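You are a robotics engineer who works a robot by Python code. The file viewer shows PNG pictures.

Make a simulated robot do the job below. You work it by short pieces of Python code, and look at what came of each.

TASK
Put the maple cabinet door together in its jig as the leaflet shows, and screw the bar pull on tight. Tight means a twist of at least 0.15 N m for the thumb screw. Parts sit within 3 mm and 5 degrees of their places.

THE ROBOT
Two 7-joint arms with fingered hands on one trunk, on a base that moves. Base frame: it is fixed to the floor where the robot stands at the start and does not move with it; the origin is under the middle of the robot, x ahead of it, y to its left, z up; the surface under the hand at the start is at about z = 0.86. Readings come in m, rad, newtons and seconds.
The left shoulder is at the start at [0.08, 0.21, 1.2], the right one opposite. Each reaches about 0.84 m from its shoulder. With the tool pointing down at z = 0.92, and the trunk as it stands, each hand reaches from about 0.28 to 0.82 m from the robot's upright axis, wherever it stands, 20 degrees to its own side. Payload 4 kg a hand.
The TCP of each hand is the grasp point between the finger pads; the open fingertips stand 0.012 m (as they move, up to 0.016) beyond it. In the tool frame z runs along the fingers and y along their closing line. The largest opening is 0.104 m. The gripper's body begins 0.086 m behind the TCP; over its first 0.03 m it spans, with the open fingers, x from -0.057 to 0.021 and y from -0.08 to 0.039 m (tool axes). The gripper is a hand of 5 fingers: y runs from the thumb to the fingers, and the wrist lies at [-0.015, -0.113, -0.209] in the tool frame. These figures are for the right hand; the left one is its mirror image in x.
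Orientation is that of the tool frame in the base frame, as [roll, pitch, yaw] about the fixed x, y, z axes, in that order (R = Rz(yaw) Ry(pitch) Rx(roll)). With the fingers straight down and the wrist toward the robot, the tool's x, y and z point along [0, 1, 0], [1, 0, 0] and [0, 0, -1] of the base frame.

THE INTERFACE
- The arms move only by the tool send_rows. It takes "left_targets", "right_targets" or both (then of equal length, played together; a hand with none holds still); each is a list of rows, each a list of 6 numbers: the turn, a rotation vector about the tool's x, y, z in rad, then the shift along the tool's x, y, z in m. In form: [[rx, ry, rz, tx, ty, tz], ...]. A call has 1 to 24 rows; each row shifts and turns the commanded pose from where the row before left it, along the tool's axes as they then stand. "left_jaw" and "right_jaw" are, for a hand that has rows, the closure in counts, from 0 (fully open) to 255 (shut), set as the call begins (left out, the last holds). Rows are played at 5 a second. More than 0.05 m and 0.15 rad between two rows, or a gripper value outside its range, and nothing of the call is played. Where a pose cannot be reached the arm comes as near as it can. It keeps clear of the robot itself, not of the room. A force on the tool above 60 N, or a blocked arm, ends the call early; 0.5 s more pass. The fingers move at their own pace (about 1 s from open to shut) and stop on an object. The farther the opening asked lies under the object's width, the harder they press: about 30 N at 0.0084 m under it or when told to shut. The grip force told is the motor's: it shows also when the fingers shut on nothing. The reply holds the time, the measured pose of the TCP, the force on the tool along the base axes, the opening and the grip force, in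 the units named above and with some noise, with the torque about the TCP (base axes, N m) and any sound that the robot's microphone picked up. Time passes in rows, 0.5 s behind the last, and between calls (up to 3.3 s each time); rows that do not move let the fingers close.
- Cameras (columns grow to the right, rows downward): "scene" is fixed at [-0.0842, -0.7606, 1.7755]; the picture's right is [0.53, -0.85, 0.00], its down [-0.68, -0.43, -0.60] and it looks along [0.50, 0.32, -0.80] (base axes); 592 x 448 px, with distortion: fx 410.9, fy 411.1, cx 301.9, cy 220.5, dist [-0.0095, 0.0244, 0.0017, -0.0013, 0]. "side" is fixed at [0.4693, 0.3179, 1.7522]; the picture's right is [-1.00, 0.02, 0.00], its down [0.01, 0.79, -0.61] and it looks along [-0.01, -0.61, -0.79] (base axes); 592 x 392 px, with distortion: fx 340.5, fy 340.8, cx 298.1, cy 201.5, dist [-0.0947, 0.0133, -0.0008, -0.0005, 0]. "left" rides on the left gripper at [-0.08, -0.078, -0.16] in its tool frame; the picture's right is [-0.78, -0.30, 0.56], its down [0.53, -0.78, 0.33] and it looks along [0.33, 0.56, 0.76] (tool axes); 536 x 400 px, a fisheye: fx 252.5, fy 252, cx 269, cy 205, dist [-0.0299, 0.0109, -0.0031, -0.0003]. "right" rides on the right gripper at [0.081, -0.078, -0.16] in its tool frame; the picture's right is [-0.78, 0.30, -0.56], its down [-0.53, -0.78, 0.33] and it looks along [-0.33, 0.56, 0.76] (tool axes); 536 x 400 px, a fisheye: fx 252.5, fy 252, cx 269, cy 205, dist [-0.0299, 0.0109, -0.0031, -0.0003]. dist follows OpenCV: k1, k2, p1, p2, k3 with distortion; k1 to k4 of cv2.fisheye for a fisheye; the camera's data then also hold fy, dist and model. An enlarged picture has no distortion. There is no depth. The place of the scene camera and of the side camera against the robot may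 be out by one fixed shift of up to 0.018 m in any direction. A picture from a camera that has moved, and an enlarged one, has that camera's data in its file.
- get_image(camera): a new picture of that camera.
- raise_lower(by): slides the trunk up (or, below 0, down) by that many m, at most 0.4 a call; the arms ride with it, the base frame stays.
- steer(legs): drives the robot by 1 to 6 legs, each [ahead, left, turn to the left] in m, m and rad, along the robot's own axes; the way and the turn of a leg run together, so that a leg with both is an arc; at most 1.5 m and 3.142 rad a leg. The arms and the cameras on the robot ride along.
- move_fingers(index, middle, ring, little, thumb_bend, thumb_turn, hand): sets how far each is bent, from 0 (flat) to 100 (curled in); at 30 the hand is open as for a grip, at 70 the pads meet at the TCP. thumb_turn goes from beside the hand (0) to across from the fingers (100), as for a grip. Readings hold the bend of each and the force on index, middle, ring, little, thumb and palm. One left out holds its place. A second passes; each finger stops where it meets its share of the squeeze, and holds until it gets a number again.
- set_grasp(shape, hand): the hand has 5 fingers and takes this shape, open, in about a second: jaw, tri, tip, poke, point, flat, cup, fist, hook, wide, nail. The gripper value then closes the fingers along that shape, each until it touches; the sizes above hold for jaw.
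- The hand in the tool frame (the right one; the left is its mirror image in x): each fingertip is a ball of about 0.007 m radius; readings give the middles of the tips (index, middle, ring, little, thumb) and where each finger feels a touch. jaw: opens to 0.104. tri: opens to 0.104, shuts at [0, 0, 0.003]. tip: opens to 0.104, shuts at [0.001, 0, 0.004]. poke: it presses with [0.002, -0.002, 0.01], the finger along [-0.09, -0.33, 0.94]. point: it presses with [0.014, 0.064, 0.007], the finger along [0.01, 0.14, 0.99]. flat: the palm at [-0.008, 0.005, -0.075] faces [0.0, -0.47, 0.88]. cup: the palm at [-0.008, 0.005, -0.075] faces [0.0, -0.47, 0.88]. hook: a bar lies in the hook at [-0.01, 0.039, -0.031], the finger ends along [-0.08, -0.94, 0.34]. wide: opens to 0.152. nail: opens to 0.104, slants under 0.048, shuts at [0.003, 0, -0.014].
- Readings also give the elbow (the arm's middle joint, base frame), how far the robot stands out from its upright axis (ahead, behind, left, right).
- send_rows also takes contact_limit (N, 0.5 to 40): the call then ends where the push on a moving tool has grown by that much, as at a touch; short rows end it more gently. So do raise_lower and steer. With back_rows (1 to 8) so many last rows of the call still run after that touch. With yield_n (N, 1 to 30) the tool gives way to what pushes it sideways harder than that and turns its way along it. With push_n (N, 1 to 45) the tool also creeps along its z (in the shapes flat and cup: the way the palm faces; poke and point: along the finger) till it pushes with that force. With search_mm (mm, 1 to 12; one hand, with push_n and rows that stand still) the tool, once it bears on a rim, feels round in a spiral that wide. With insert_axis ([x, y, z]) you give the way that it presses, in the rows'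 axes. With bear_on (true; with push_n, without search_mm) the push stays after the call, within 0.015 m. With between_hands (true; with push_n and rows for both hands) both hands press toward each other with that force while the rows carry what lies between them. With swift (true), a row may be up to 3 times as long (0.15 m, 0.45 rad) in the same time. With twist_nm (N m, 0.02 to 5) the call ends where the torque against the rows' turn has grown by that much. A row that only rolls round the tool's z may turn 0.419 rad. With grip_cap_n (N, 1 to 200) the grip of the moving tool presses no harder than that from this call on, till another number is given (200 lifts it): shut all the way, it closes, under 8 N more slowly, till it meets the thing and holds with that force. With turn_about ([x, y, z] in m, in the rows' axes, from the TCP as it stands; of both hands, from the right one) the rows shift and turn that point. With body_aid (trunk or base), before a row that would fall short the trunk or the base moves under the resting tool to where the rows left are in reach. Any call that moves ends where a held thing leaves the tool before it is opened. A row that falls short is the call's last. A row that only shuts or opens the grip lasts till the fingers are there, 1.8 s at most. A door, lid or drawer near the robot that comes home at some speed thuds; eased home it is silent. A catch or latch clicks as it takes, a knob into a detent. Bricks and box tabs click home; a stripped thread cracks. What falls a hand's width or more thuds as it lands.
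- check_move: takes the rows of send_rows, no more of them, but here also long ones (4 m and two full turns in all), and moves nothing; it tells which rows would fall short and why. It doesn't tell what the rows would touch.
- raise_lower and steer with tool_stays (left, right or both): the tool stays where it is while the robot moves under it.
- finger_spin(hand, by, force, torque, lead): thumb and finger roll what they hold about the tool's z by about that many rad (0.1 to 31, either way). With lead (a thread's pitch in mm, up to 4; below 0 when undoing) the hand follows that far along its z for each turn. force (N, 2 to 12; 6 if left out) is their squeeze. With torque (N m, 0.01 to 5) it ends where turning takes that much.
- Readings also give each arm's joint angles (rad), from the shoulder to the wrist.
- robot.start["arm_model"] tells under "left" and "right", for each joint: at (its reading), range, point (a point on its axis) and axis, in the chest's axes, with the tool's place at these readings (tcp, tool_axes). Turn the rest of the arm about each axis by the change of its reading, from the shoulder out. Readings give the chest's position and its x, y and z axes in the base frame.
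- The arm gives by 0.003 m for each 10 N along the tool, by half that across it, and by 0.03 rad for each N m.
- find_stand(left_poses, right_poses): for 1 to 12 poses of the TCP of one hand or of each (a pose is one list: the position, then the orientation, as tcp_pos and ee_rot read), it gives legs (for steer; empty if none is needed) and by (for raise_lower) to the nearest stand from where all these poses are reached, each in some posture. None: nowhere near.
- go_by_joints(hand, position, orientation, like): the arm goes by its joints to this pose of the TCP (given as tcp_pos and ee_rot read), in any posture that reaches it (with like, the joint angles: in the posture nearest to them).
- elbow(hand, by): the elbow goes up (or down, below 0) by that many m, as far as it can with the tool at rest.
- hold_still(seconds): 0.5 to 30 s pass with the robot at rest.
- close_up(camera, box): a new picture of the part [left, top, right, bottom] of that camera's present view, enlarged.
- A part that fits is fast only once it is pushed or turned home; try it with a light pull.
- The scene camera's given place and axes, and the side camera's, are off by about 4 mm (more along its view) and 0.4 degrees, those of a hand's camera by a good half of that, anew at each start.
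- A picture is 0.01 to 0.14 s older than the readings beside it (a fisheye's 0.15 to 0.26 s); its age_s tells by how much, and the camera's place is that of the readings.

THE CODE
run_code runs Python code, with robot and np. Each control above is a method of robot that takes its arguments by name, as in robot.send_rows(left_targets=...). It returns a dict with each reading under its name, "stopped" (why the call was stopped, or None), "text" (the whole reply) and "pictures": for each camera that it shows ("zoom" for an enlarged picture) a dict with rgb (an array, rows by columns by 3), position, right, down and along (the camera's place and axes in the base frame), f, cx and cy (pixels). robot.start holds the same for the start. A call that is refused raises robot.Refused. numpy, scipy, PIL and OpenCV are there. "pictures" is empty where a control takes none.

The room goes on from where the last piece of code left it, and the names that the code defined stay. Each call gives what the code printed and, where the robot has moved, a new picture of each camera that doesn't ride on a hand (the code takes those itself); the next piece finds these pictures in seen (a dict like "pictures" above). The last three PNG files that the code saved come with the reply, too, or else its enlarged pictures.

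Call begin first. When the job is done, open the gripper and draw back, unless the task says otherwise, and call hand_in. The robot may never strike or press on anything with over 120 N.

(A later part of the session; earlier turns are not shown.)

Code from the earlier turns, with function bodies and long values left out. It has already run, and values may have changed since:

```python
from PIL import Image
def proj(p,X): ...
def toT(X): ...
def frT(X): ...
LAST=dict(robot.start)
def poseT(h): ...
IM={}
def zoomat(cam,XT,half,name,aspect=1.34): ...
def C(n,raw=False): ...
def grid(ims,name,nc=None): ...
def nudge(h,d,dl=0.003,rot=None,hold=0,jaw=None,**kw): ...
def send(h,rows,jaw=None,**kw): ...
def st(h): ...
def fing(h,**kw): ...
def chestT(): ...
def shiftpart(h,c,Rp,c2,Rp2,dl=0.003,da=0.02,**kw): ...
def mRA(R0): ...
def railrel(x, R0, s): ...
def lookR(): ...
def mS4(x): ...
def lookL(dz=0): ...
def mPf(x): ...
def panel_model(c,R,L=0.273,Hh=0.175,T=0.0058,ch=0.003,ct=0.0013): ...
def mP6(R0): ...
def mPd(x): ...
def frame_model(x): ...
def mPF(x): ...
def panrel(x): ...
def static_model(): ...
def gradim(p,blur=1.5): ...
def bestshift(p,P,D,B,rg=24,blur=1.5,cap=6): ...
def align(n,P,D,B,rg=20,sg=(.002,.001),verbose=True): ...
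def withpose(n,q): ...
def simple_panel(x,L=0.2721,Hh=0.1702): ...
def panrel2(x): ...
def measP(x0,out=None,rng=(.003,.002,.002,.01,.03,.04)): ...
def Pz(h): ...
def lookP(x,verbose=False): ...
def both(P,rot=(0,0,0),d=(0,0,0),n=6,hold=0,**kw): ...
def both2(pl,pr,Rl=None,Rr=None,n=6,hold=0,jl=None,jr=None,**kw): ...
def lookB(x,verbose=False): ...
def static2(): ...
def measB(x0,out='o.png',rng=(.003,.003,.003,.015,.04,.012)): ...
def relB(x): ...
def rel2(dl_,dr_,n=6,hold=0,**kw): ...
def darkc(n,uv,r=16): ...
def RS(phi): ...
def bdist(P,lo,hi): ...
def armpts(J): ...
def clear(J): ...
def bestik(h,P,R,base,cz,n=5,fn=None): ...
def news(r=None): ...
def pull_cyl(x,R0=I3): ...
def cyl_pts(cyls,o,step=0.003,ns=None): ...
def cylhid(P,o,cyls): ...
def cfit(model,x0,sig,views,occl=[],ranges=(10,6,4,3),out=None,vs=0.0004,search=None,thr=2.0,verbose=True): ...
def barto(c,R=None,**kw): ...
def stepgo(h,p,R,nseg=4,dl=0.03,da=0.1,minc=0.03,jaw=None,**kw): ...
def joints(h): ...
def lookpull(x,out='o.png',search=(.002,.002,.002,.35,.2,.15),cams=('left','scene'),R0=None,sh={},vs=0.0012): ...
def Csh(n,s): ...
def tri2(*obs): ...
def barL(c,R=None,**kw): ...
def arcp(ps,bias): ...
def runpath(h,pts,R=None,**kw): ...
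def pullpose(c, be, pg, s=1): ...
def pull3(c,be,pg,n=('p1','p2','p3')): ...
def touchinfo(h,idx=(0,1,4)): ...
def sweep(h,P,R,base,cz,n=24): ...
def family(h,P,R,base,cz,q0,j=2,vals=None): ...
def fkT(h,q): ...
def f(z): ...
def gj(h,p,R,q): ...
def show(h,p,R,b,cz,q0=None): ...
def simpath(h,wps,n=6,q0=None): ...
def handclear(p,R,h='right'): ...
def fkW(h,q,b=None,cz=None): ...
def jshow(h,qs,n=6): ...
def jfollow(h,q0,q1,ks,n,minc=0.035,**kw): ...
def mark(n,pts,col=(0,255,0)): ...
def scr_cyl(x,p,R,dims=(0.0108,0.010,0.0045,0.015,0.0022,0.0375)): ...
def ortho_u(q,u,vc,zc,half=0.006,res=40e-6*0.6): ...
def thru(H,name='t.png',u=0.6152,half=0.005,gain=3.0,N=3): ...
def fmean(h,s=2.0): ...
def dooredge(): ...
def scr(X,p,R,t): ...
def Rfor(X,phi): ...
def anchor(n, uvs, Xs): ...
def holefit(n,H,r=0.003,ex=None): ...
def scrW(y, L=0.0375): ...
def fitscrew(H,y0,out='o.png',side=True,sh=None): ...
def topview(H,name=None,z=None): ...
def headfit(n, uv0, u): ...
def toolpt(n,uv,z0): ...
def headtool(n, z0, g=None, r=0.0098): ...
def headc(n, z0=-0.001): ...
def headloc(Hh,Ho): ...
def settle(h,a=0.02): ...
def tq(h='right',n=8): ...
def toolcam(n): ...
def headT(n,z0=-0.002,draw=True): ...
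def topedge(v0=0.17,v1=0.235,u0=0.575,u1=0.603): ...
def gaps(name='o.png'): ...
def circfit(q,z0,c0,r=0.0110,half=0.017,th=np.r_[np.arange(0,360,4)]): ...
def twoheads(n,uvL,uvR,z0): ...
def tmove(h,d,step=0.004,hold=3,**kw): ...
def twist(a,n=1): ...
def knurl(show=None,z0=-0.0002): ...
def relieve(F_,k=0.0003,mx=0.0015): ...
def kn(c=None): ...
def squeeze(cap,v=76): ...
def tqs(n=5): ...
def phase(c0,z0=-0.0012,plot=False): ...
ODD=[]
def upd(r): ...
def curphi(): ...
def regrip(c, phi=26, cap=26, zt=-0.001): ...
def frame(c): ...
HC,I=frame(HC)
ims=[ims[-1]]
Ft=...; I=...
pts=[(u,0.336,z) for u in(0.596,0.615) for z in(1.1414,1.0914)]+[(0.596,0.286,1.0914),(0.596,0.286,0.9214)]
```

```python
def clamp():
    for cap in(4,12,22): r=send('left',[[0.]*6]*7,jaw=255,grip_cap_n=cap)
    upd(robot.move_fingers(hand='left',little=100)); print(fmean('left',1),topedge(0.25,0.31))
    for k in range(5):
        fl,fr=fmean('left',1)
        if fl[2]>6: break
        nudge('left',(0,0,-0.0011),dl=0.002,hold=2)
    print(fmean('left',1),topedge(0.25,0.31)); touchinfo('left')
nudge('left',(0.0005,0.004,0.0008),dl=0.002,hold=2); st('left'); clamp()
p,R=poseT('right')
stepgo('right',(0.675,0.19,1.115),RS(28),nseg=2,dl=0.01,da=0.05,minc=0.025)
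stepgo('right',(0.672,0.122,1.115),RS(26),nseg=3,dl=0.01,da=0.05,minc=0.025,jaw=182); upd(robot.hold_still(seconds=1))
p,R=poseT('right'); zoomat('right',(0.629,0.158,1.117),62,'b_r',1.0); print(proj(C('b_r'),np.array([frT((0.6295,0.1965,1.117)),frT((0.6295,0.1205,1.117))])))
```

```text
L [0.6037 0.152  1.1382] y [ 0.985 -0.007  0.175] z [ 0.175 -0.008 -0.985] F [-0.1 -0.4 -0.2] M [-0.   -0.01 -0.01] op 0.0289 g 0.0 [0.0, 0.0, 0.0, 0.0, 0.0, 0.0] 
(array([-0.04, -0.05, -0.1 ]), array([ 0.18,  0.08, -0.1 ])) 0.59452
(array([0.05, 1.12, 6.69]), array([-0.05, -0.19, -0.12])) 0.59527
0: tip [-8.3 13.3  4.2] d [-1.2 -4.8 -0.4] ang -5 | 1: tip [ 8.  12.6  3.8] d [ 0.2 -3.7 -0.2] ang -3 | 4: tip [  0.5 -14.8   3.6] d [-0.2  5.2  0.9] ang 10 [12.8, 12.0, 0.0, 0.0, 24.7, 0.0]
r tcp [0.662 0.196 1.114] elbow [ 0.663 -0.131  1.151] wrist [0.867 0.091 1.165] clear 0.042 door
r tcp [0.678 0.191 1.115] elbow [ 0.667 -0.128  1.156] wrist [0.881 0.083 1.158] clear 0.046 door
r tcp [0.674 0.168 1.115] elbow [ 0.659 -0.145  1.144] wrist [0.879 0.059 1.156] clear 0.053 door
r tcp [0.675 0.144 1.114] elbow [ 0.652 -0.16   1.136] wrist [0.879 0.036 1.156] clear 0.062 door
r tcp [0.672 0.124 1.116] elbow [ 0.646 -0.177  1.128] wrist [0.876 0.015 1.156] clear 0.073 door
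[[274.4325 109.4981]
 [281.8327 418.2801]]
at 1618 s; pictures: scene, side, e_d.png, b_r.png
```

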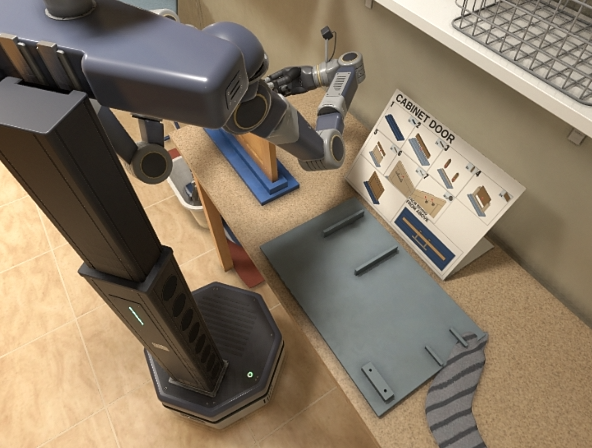

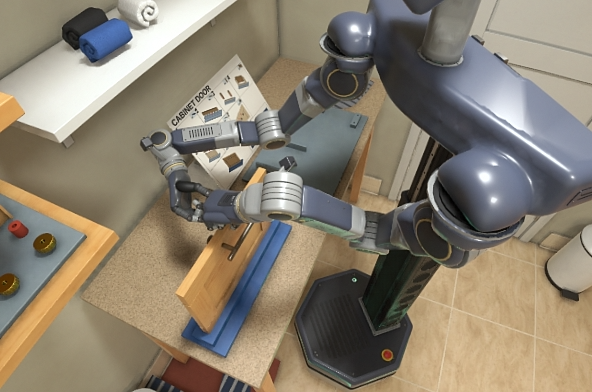

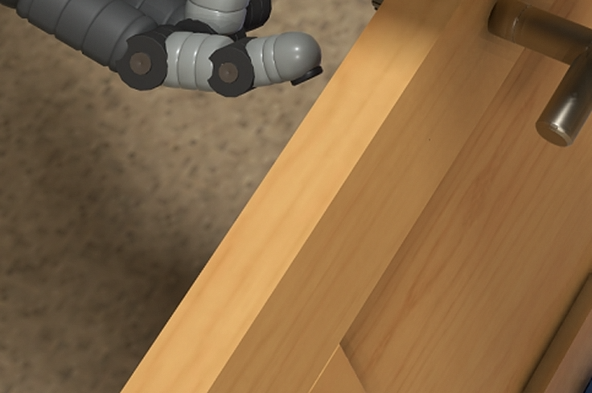

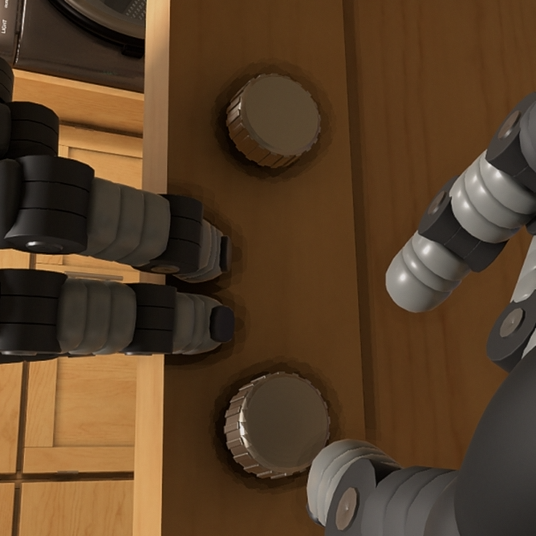

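```python
import inspect
st('right'); st('left')
```

```text
R [0.6724 0.1237 1.116 ] y [-0.002  0.898 -0.44 ] z [-1.    -0.002  0.001] F [-0.1  0.4  0.5] M [ 0.01 -0.03  0.01] op 0.0308 g 0.0 [0.0, 0.1, 0.0, 0.0, 0.1, 0.1] 
L [0.6019 0.1518 1.1362] y [ 0.984 -0.004  0.177] z [ 0.177 -0.006 -0.984] F [0.7 0.9 6.6] M [-0.01  0.06  0.  ] op 0.0143 g 25.0 [12.7, 11.9, 0.0, 0.1, 24.6, 0.1]
at 1618 s; pictures: none, as the robot has not moved
```

```python
PLh,PRh=twoheads('b_r',(279,111),(284,420),0.042)
p,R=poseT('right'); print(p+R@PLh,p+R@PRh)
Image.fromarray(np.asarray(IM['b_r']['rgb'])).save('full.png')
```

```text
scale 1.0052 L [0.0324 0.0649 0.0431] R [-0.0005 -0.0037  0.0431]
[0.6293 0.1962 1.1165] [0.6294 0.1201 1.1172]
at 1618 s; pictures: o.png, full.png
```

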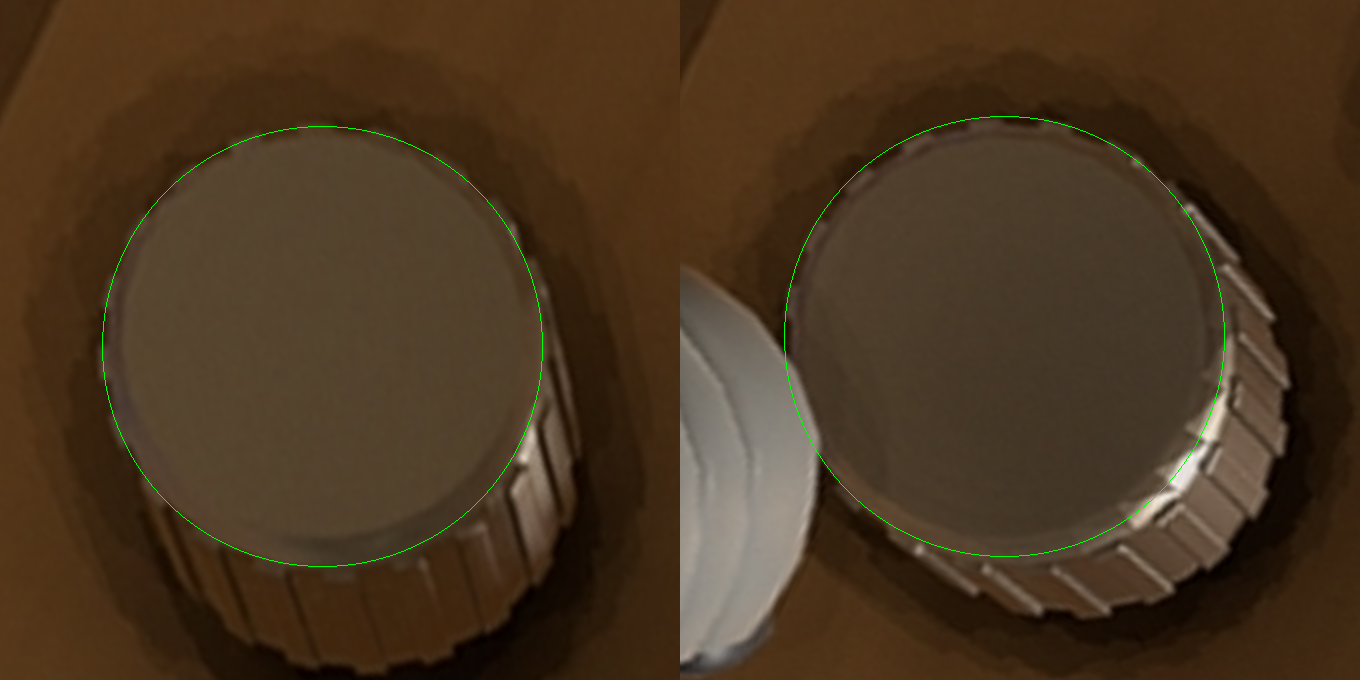

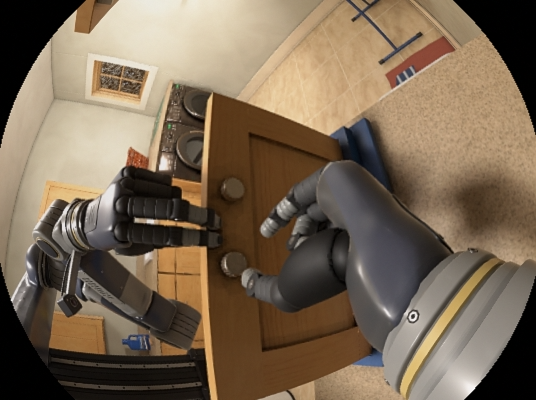

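```python
r=tmove('right',(PRh[0]-0.0004,PRh[1]+0.0006,0),step=0.003)
r=tmove('right',(0,0,PRh[2]-0.015),step=0.005,contact_limit=2.5); print(r['stopped'])
upd(robot.hold_still(seconds=0.6))
p,R=poseT('right'); zoomat('right',p+R@[0,-0.004,0.015],42,'b_r',1.0)
c,I=circfit(toolcam('b_r'),0.015,np.array([0.0004,-0.0006,0.015])); print(c,p+R@c); I.save('o.png'); st('right'); st('left')
Image.fromarray(np.asarray(IM['b_r']['rgb'])).save('full.png')
```

```text
None
[ 0.0008 -0.0002  0.015 ] [0.6296 0.1191 1.1164]
R [0.6446 0.1189 1.1155] y [-0.002  0.898 -0.44 ] z [-1.    -0.002  0.001] F [0.3 0.5 0.4] M [-0.05  0.01 -0.02] op 0.0308 g 0.0 [0.0, 0.0, 0.1, 0.0, 0.0, 0.0] 
L [0.6019 0.1518 1.1362] y [ 0.984 -0.004  0.177] z [ 0.177 -0.006 -0.984] F [0.8 0.6 7. ] M [-0.    0.08  0.02] op 0.0143 g 24.4 [12.6, 12.0, 0.0, 0.0, 24.5, 0.0]
at 1622 s; pictures: scene, side, b_r.png, o.png, full.png
```

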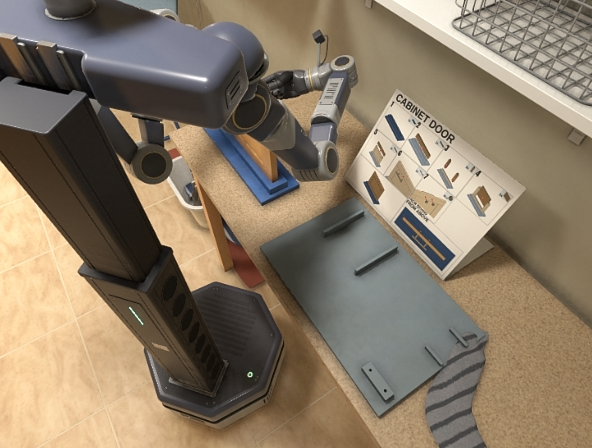

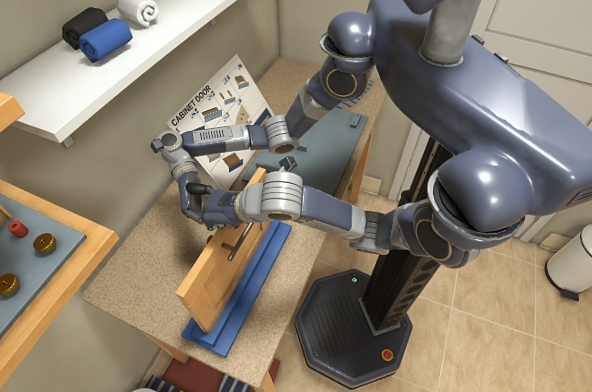

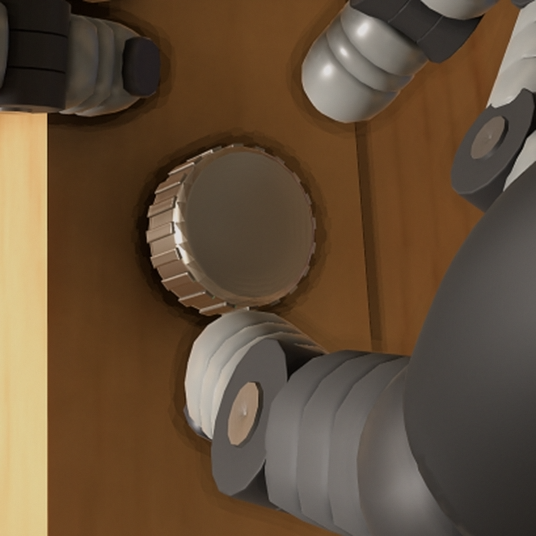

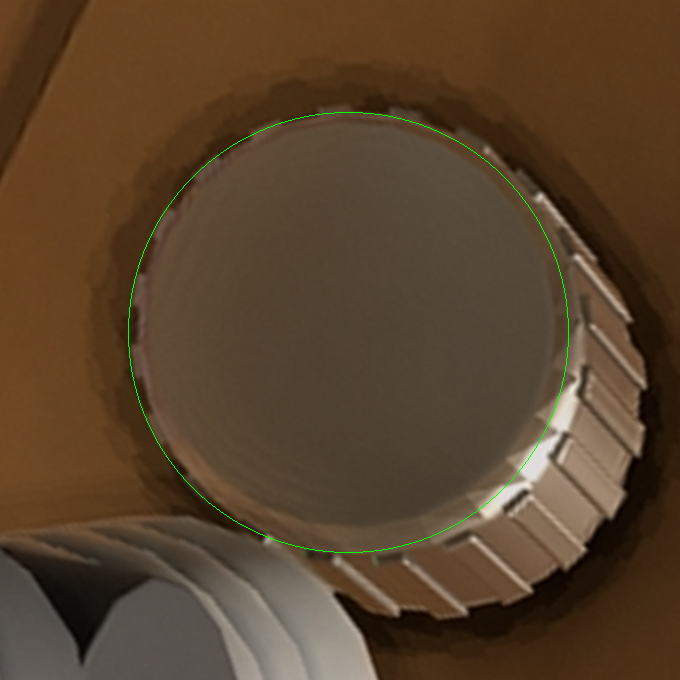

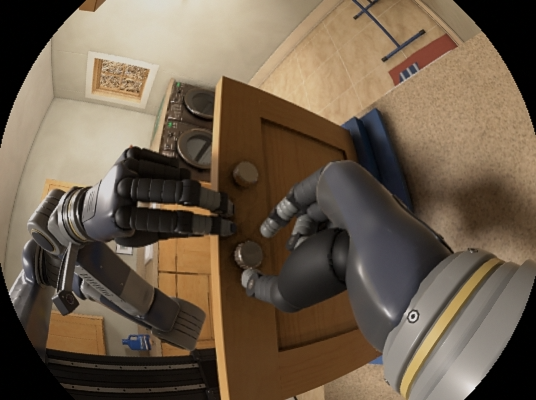

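```python
r=tmove('right',(0,0,0.016),step=0.004,contact_limit=2.5); print(r['stopped'])
upd(robot.hold_still(seconds=0.6))
p,R=poseT('right'); zoomat('right',p+R@[0,-0.004,0.0],42,'b_r',1.0)
c,I=circfit(toolcam('b_r'),-0.001,np.array([0.0004,-0.0006,-0.001])); print(c,p+R@c); I.save('o.png'); st('right'); st('left')
print(topedge(0.25,0.31))
```

```text
None
[ 0.0003  0.0002 -0.001 ] [0.6283 0.1208 1.117 ]
R [0.6273 0.1205 1.1168] y [-0.002  0.898 -0.44 ] z [-1.    -0.002  0.001] F [ 0.1 -0.6 -0.6] M [ 0.02 -0.   -0.03] op 0.0308 g 0.0 [0.0, 0.1, 0.0, 0.0, 0.0, 0.0] 
L [0.6019 0.1518 1.1362] y [ 0.984 -0.004  0.177] z [ 0.177 -0.006 -0.984] F [-0.3  1.8  6.6] M [0.01 0.05 0.05] op 0.0143 g 24.6 [12.7, 11.9, 0.1, 0.1, 24.6, 0.1] 
0.5954
at 1624 s; pictures: scene, side, b_r.png, o.png, e_d.png
```

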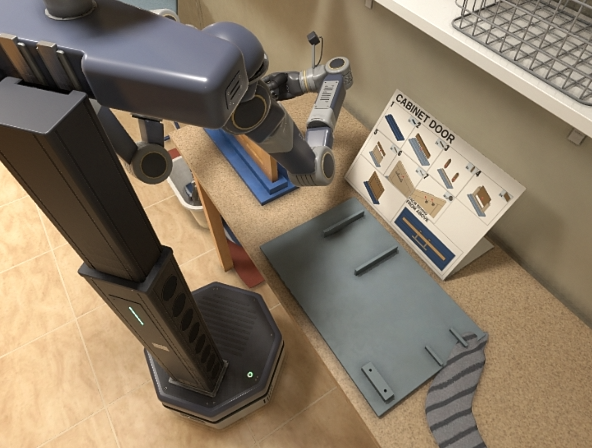

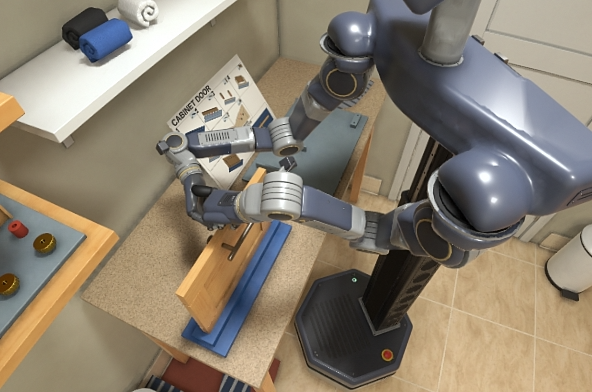

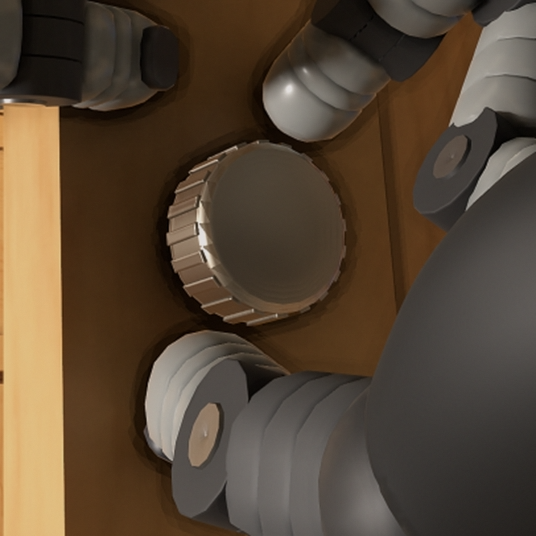

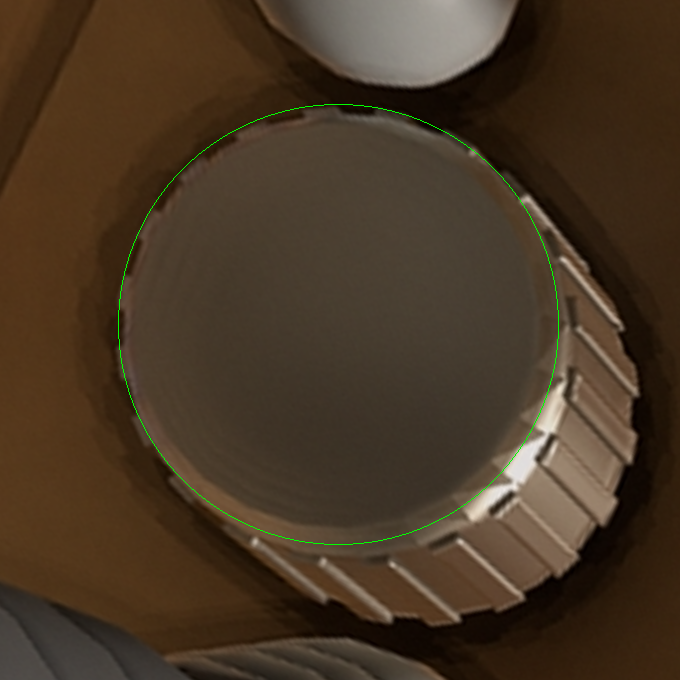

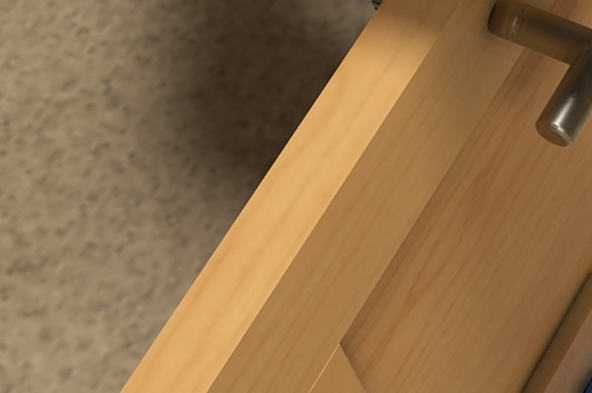

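```python
r=robot.finger_spin(hand='right',by=6.0,force=5,torque=0.06,lead=0.7); upd(r); print(r['stopped']); print(r['text'][:900])
st('right'); st('left'); print(topedge(0.25,0.31))
p,R=poseT('right'); zoomat('right',p+R@[0,-0.004,0.0],42,'b_r',1.0)
c,I=circfit(toolcam('b_r'),-0.001,np.array([0.0004,-0.0006,-0.001])); print(c,p+R@c); I.save('o.png')
```

```text
the twist at the wrist rose to the torque asked for
time: 1640.9
left_tcp_pos: [0.6108, -0.1106, 1.1364]
left_ee_rot: [2.966, 0.006, 1.139]
left_ft_force: [0.3, 0.1, 3.0]
left_torque: [0.01, 0.07, 0.04]
left_opening: 0.0143
left_grasp_force: 23.2
left_shape: fingers
left_bend: [65.0, 65.0, 100.0, 100.0, 64.0, 100.0]
left_finger forces: [12.3, 11.4, 0.0, 0.0, 23.7, 0.0]
left_fingertips: [[-0.0083, 0.0133, 0.0042], [0.008, 0.0126, 0.0038], [0.0249, -0.0046, -0.0656], [0.0359, -0.0094, -0.0665], [0.0005, -0.0148, 0.0036]]
left_touch: [[-0.0084, 0.0089, 0.0033], [0.0083, 0.0083, 0.0036], -, -, [0.0003, -0.0101, 0.0041]]
left_joint angles: [-1.346, 0.607, 0.911, 2.065, -0.19, -1.642, -0.473]
left_elbow: [0.2884, -0.0994, 1.1009]
right_tcp_pos: [0.6229, -0.1521, 1.1164]
right_ee_rot: [-1.571, -1.129, 1.145]
right_ft_force: [0.3, 0.9, 0.1]
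right_torque: [-0.03, -0.01, 0.01]
right_opening: 0.0391
right_grasp_force: 0.1
right_shape: tip
right_bend
R [0.6301 0.1188 1.1164] y [ 0.     0.904 -0.428] z [-1.  0. -0.] F [-0.1  0.9  0.1] M [-0.02 -0.02  0.01] op 0.0391 g 0.1 [0.0, 0.1, 0.0, 0.0, 0.0, 0.1] STOP
L [0.6019 0.1516 1.1364] y [ 0.985 -0.005  0.175] z [ 0.175 -0.007 -0.985] F [0.2 0.2 3. ] M [-0.02  0.07  0.04] op 0.0143 g 23.2 [12.3, 11.4, 0.0, 0.0, 23.7, 0.0] STOP
0.59535
[ 0.0012 -0.0001 -0.001 ] [0.6311 0.1192 1.1176]
at 1641 s; pictures: scene, side, e_d.png, b_r.png, o.png
```

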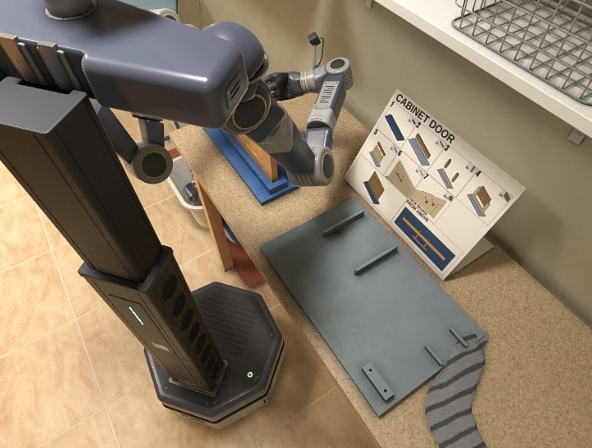

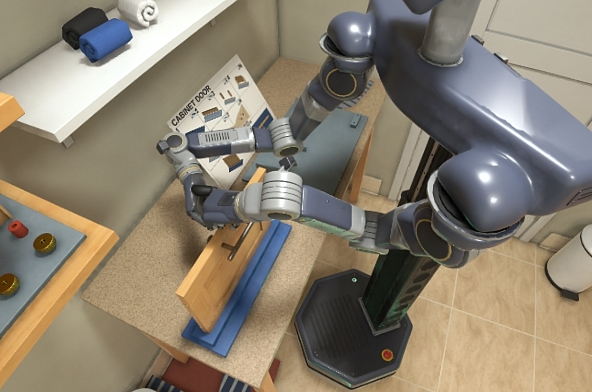

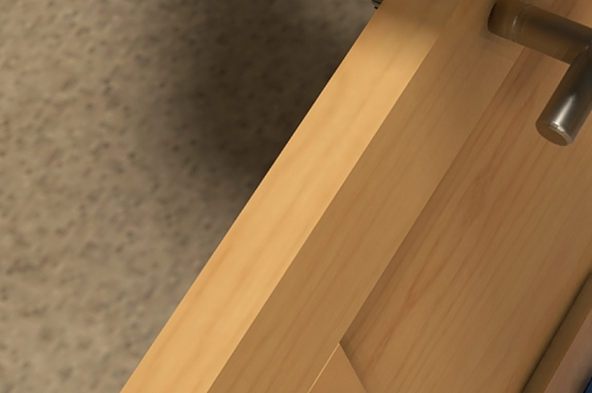

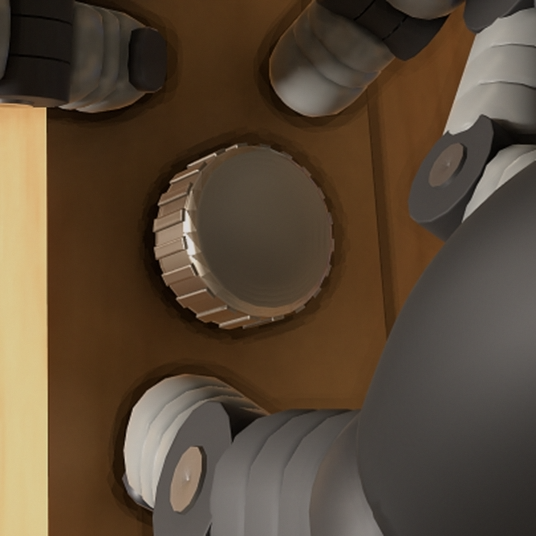

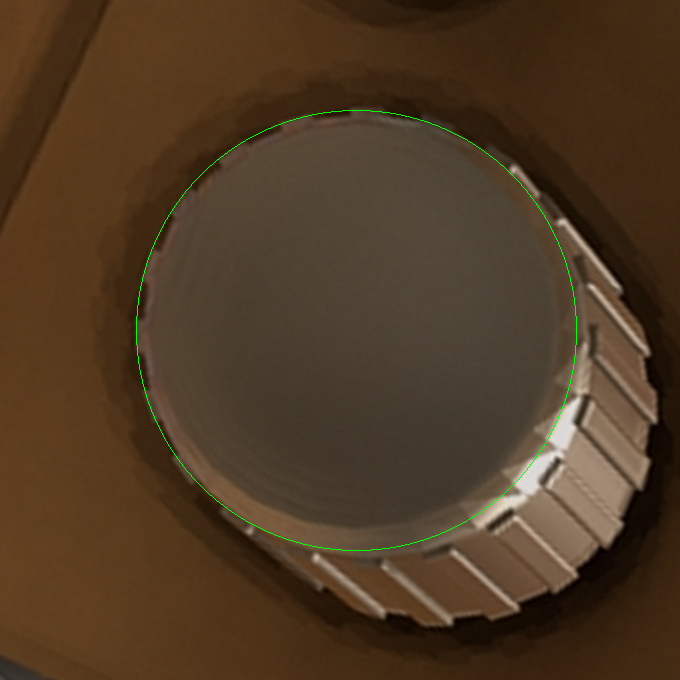

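```python
print(r['text'][900:])
print(fmean('left',1))
```

```text
: [54.0, 93.0, 95.0, 96.0, 55.0, 100.0]
right_finger forces: [0.0, 0.1, 0.0, 0.0, 0.0, 0.1]
right_fingertips: [[0.0002, 0.027, 0.0034], [-0.0089, -0.0042, -0.0482], [-0.0254, -0.0071, -0.0561], [-0.0363, -0.0081, -0.0621], [0.0, -0.0277, 0.0038]]
right_joint angles: [0.656, 0.607, -0.707, 1.203, 1.712, -1.859, 0.394]
right_elbow: [0.4827, -0.4273, 1.1009]
trunk travel left (down, up): [-0.732, 0.108]
robot x, y, heading: [0.2053, -0.1729, 0.277]
stands out: [0.543, 0.27, 0.293, 0.377]
chest position: [0.2076, -0.1734, 1.3568]
chest axes: [[0.9616, 0.2746, -0.002], [-0.2746, 0.9616, 0.0008], [0.0021, -0.0003, 1.0]]
stops so far: 1
fingers rolled: 1.012
strokes: 2
stopped: the twist at the wrist rose to the torque asked for
(array([0.17, 0.59, 2.82]), array([-0.13, -0.05,  0.22]))
at 1642 s; pictures: scene, side
```

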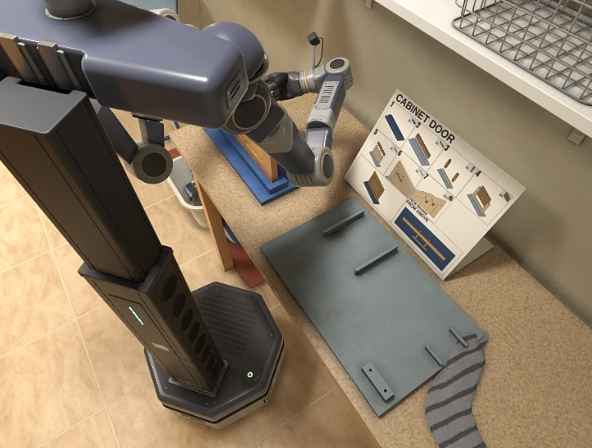

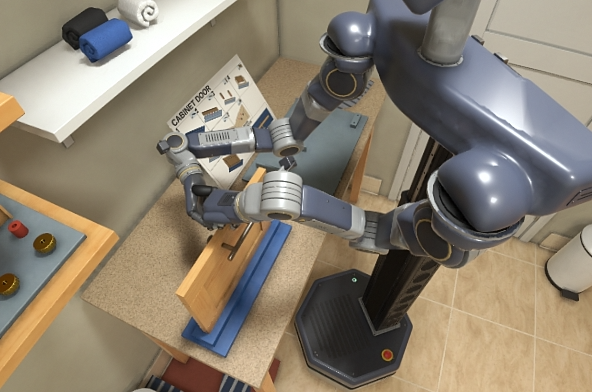

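```python
nudge('left',(0,0,-0.0011),dl=0.002,hold=2); print(fmean('left',1))
HC=regrip(c); print(HC); M0,F0=tqs(4); touchinfo('right'); print(topedge(0.25,0.31))
HC2,ph,I0=phase(HC,HC[2]); print(HC2,ph); I0.save('o.png')
```

```text
(array([-0.32,  1.36,  4.26]), array([-0.09,  0.12,  0.16]))
centre [-0.0008 -0.0008 -0.001 ] phi 26 u 0.6283
[ 0.0004 -0.0006 -0.001 ]
M [ 0.004 -0.02  -0.008] +- [0.005 0.012 0.007] F [-0.41 -0.65 -0.06] Fleft [0.51 1.32 3.68] [24.5, 0.0, 0.0, 0.1, 25.3, 0.1]
   F tool [-0.3 -0.6  0.4] tips [0.0012, 0.0136, 0.0033] [-0.0006, -0.0161, 0.0019] turn 100.0
0: tip [ 1.2 13.6  3.3] d [-1.8 -3.4 -0.2] ang -3 | 4: tip [ -0.6 -16.1   1.9] d [1.1 4.5 0.3] ang 4 [24.5, 0.0, 0.0, 0.1, 25.3, 0.1]
0.59522
[ 0.0001 -0.0006 -0.001 ] [15.7  7.9]
at 1654 s; pictures: scene, side, e_d.png, k_r.png, o.png
```

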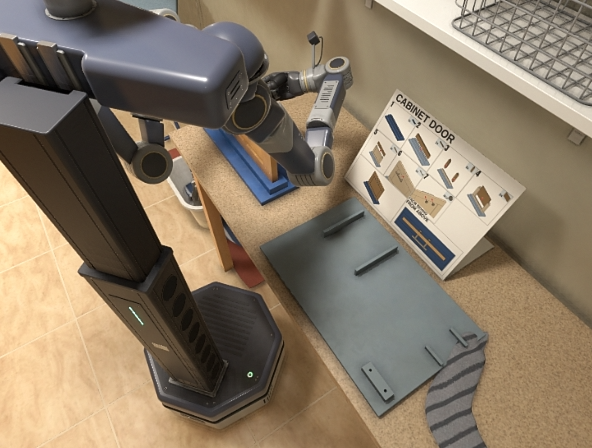

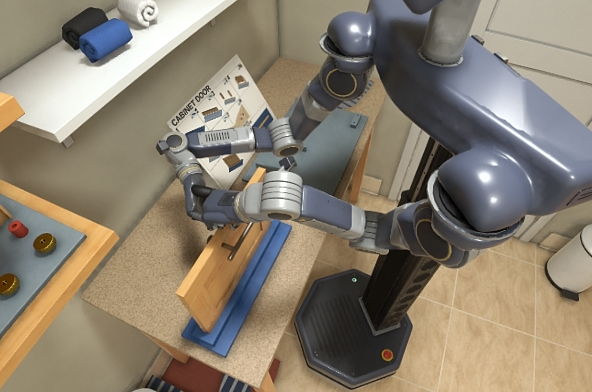

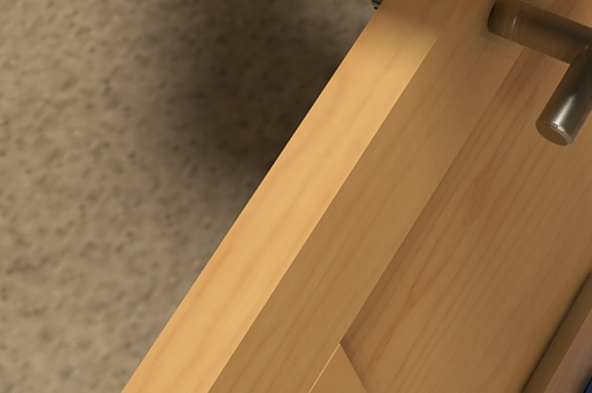

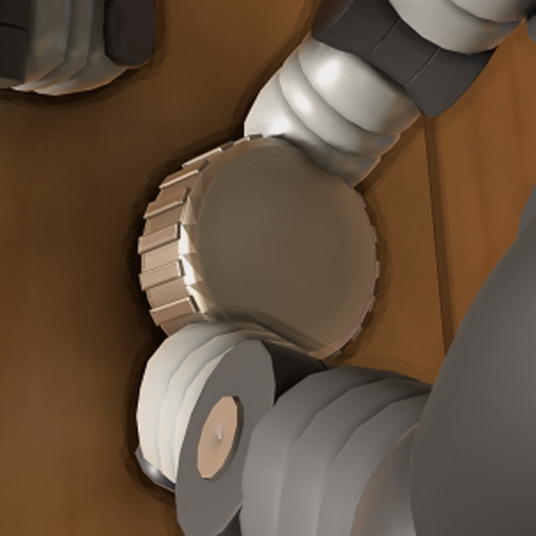

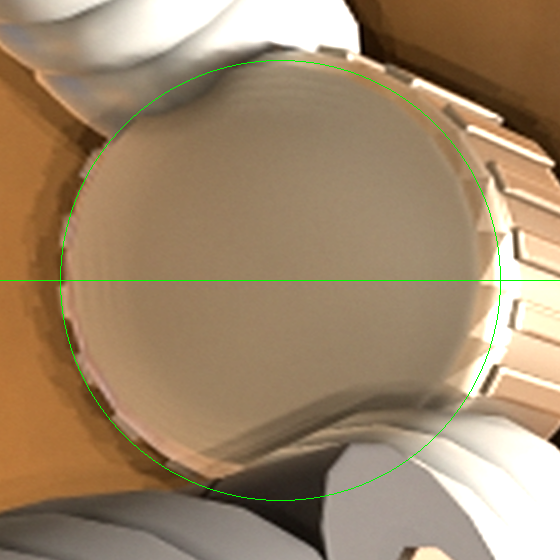

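```python
r=send('right',[[0,0,0.025,-0.0004,0,0]]*2+[[0.]*6]*2); M1,F1=tqs(4); touchinfo('right')
if M1[0]<0.12:
    upd(robot.move_fingers(hand='right',thumb_turn=98)); M1,F1=tqs(4); touchinfo('right')
HC2,ph,I1=phase(HC,HC[2]); print(HC2,ph,curphi()); grid([I0,I1],'o.png'); print(topedge(0.25,0.31))
```

```text
M [ 0.044  0.012 -0.01 ] +- [0.009 0.015 0.011] F [-0.58  0.82  2.65] Fleft [0.57 0.98 3.61] [25.0, 0.0, 0.0, 0.0, 25.3, 0.1]
   F tool [ 2.7 -0.6  0.6] tips [0.0012, 0.0136, 0.0033] [-0.0006, -0.0161, 0.0019] turn 100.0
0: tip [ 1.2 13.6  3.3] d [-0.8 -3.8 -0.3] ang -5 | 4: tip [ -0.6 -16.1   1.9] d [ 0.1  3.9 -0.3] ang -4 [25.0, 0.0, 0.0, 0.0, 25.3, 0.1]
M [ 0.079 -0.035  0.008] +- [0.012 0.004 0.007] F [ 0.01 -1.8   0.23] Fleft [-0.55  1.57  4.1 ] [23.2, 0.0, 0.0, 0.0, 20.9, 0.0]
   F tool [-0.7 -1.7 -0. ] tips [0.0013, 0.0127, 0.0031] [0.0063, -0.0164, 0.0027] turn 98.0
0: tip [ 1.3 12.7  3.1] d [-0.1 -3.9 -0.5] ang -7 | 4: tip [  6.3 -16.4   2.7] d [-1.6  5.   0.2] ang 2 [23.2, 0.0, 0.0, 0.0, 20.9, 0.0]
[ 0.0026 -0.0009 -0.001 ] [11.4  5. ] 28.807865428233864
0.59505
at 1660 s; pictures: scene, side, k_r.png, o.png, e_d.png
```

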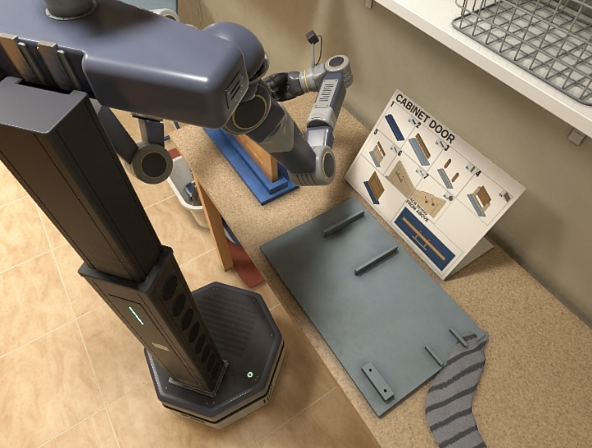

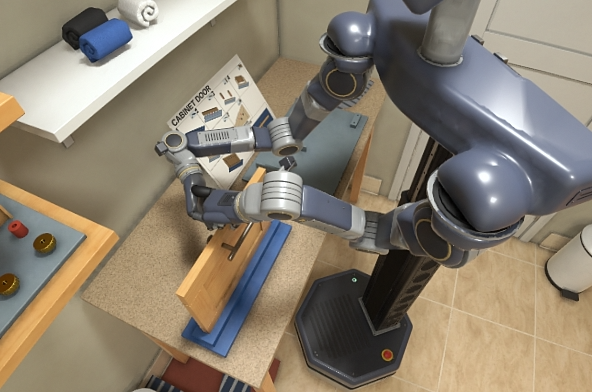

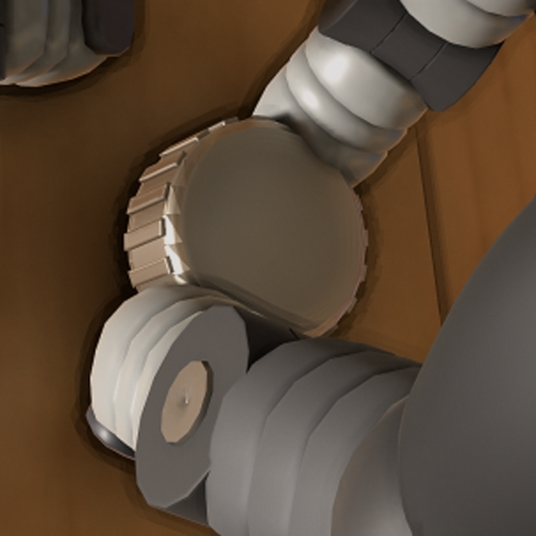

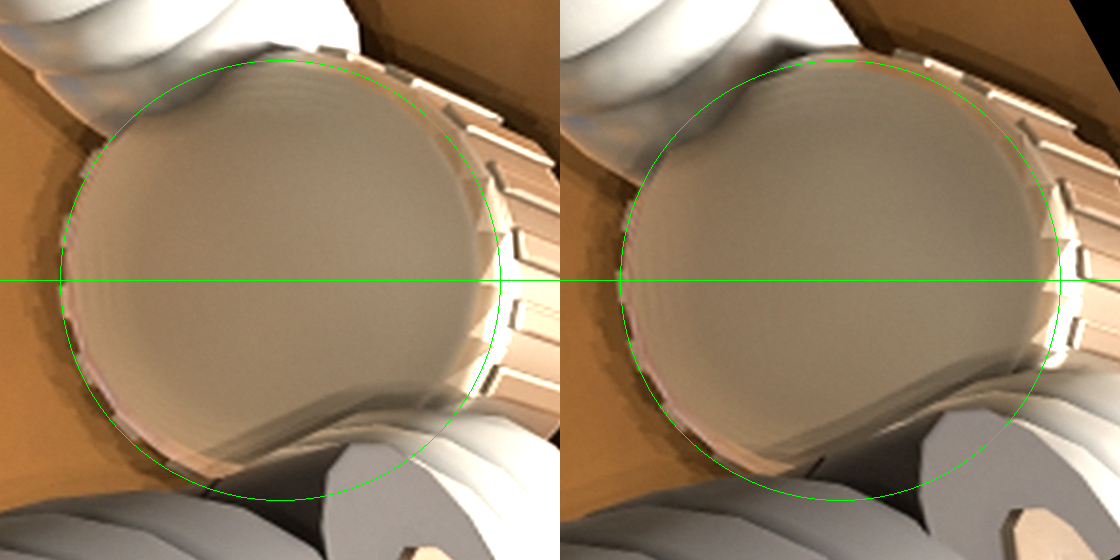

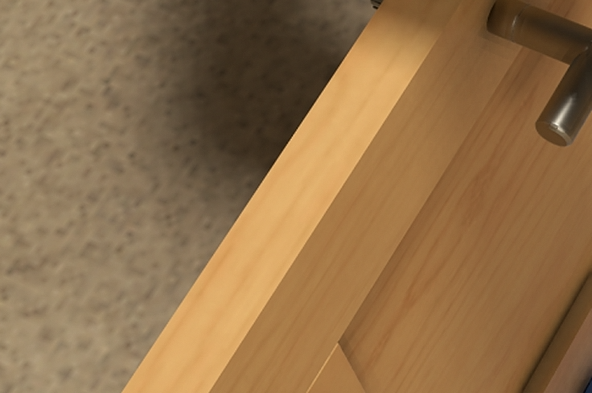

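```python
HC=HC2.copy()
def wsteps(HC,n,a=0.05,lim=0.165,nq=3):
    for k in range(n):
        r=send('right',[[0,0,a/2,0,0,0]]*2+[[0.]*6]*2,turn_about=[float(HC[0]),float(HC[1]),0.0])
        M1,F1=tqs(nq); print('   phi %.1f'%curphi(), r['stopped'])
        if M1[0]>lim or np.linalg.norm(F1)>6 or LAST['right_finger forces'][4]<12: break
    return M1,F1
M1,F1=wsteps(HC,4); touchinfo('right')
HC2,ph,I2=phase(HC,HC[2]); print(HC2,ph,curphi()); grid([I1,I2],'o.png'); print(topedge(0.25,0.31))
```

```text
M [ 0.083 -0.021  0.023] +- [0.012 0.008 0.007] F [-0.07 -2.93 -0.04] Fleft [0.1  1.94 4.  ] [22.5, 0.0, 0.0, 0.0, 21.9, 0.0]
   F tool [-1.6 -2.5  0.1] tips [0.0013, 0.0127, 0.0031] [0.0063, -0.0164, 0.0027] turn 98.0
   phi 31.4 None
M [ 0.13  -0.036  0.043] +- [0.001 0.017 0.017] F [ 1.17 -1.88  0.07] Fleft [-1.19  1.34  4.42] [22.8, 0.1, 0.1, 0.0, 22.1, 0.0]
   F tool [-1.  -1.6 -1.2] tips [0.0013, 0.0127, 0.0031] [0.0063, -0.0164, 0.0027] turn 98.0
   phi 34.4 None
M [ 0.127 -0.023  0.003] +- [0.003 0.02  0.003] F [ 0.05 -0.06 -0.12] Fleft [-0.24  0.84  3.96] [23.5, 0.0, 0.0, 0.1, 21.0, 0.0]
   F tool [-0.1  0.  -0. ] tips [0.0013, 0.0127, 0.0031] [0.0063, -0.0164, 0.0027] turn 98.0
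   phi 37.3 None
M [ 0.13  -0.036 -0.007] +- [0.007 0.002 0.003] F [ 1.37 -1.38 -0.01] Fleft [-1.54  1.17  4.03] [23.5, 0.0, 0.1, 0.0, 21.7, 0.0]
   F tool [-0.9 -1.  -1.4] tips [0.0013, 0.0127, 0.0031] [0.0063, -0.0164, 0.0027] turn 99.0
   phi 39.9 None
0: tip [ 1.3 12.7  3.1] d [-0.7 -2.4  0.5] ang 12 | 4: tip [  6.3 -16.4   2.7] d [-0.8  3.9  0.7] ang 10 [23.5, 0.0, 0.1, 0.0, 21.7, 0.0]
[ 0.0026 -0.0007 -0.001 ] [ 4.1 14.8] 39.92347886910809
0.59482
at 1670 s; pictures: scene, side, k_r.png, o.png, e_d.png
```

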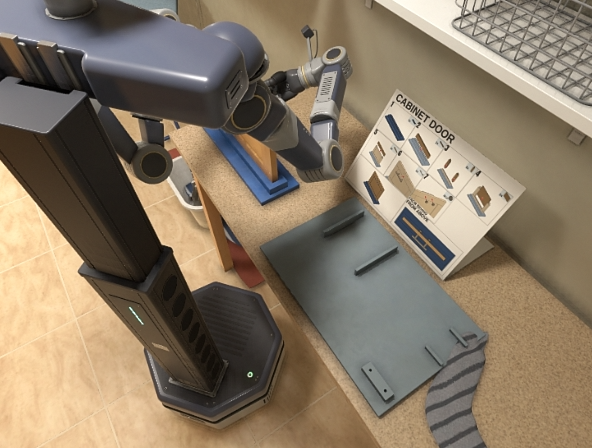

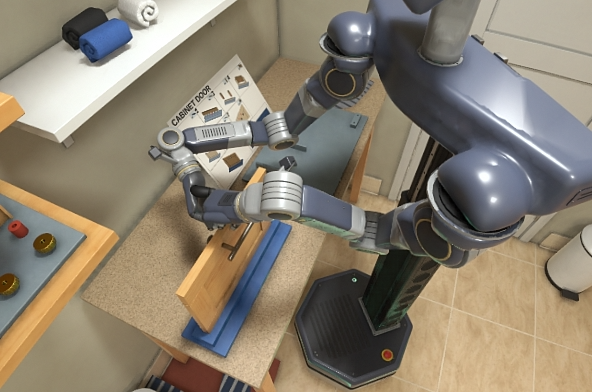

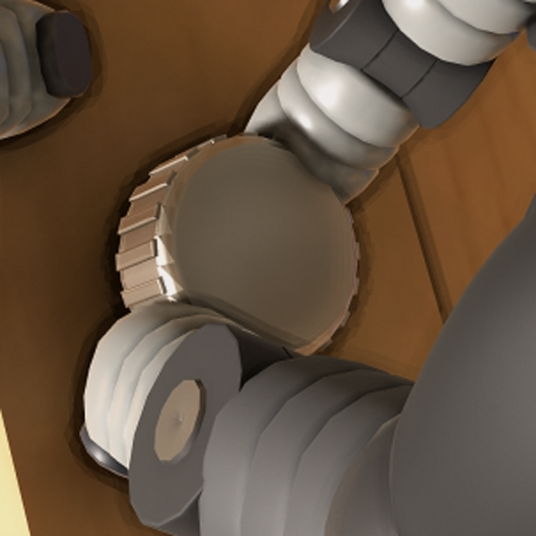

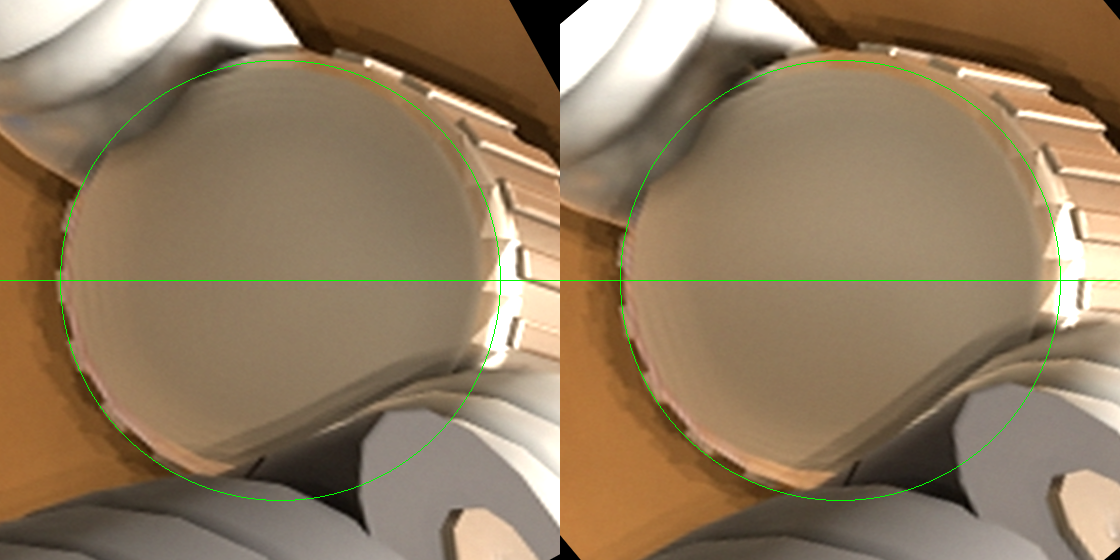

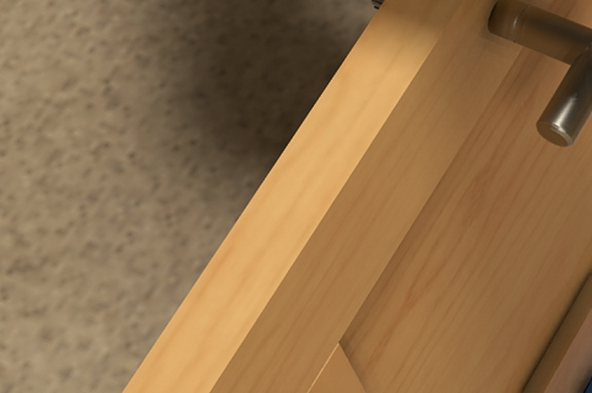

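```python
rr=robot.check_move(right_targets=[[0,0,0.05,0,0,0]]*5); print(rr['text'][:500]); print(LAST['right_joint angles'], toT(LAST['right_elbow']))
```

```text
every row is in reach
right fingertips at the last pose, as now bent (base frame): [[0.621, -0.143, 1.106], [0.671, -0.183, 1.113], [0.67, -0.199, 1.104], [0.667, -0.211, 1.102], [0.616, -0.154, 1.132]]
[0.693, 0.679, -0.822, 1.241, 1.681, -1.864, 0.632] [ 0.6312 -0.194   1.1145]
at 1670 s; pictures: scene, side
```

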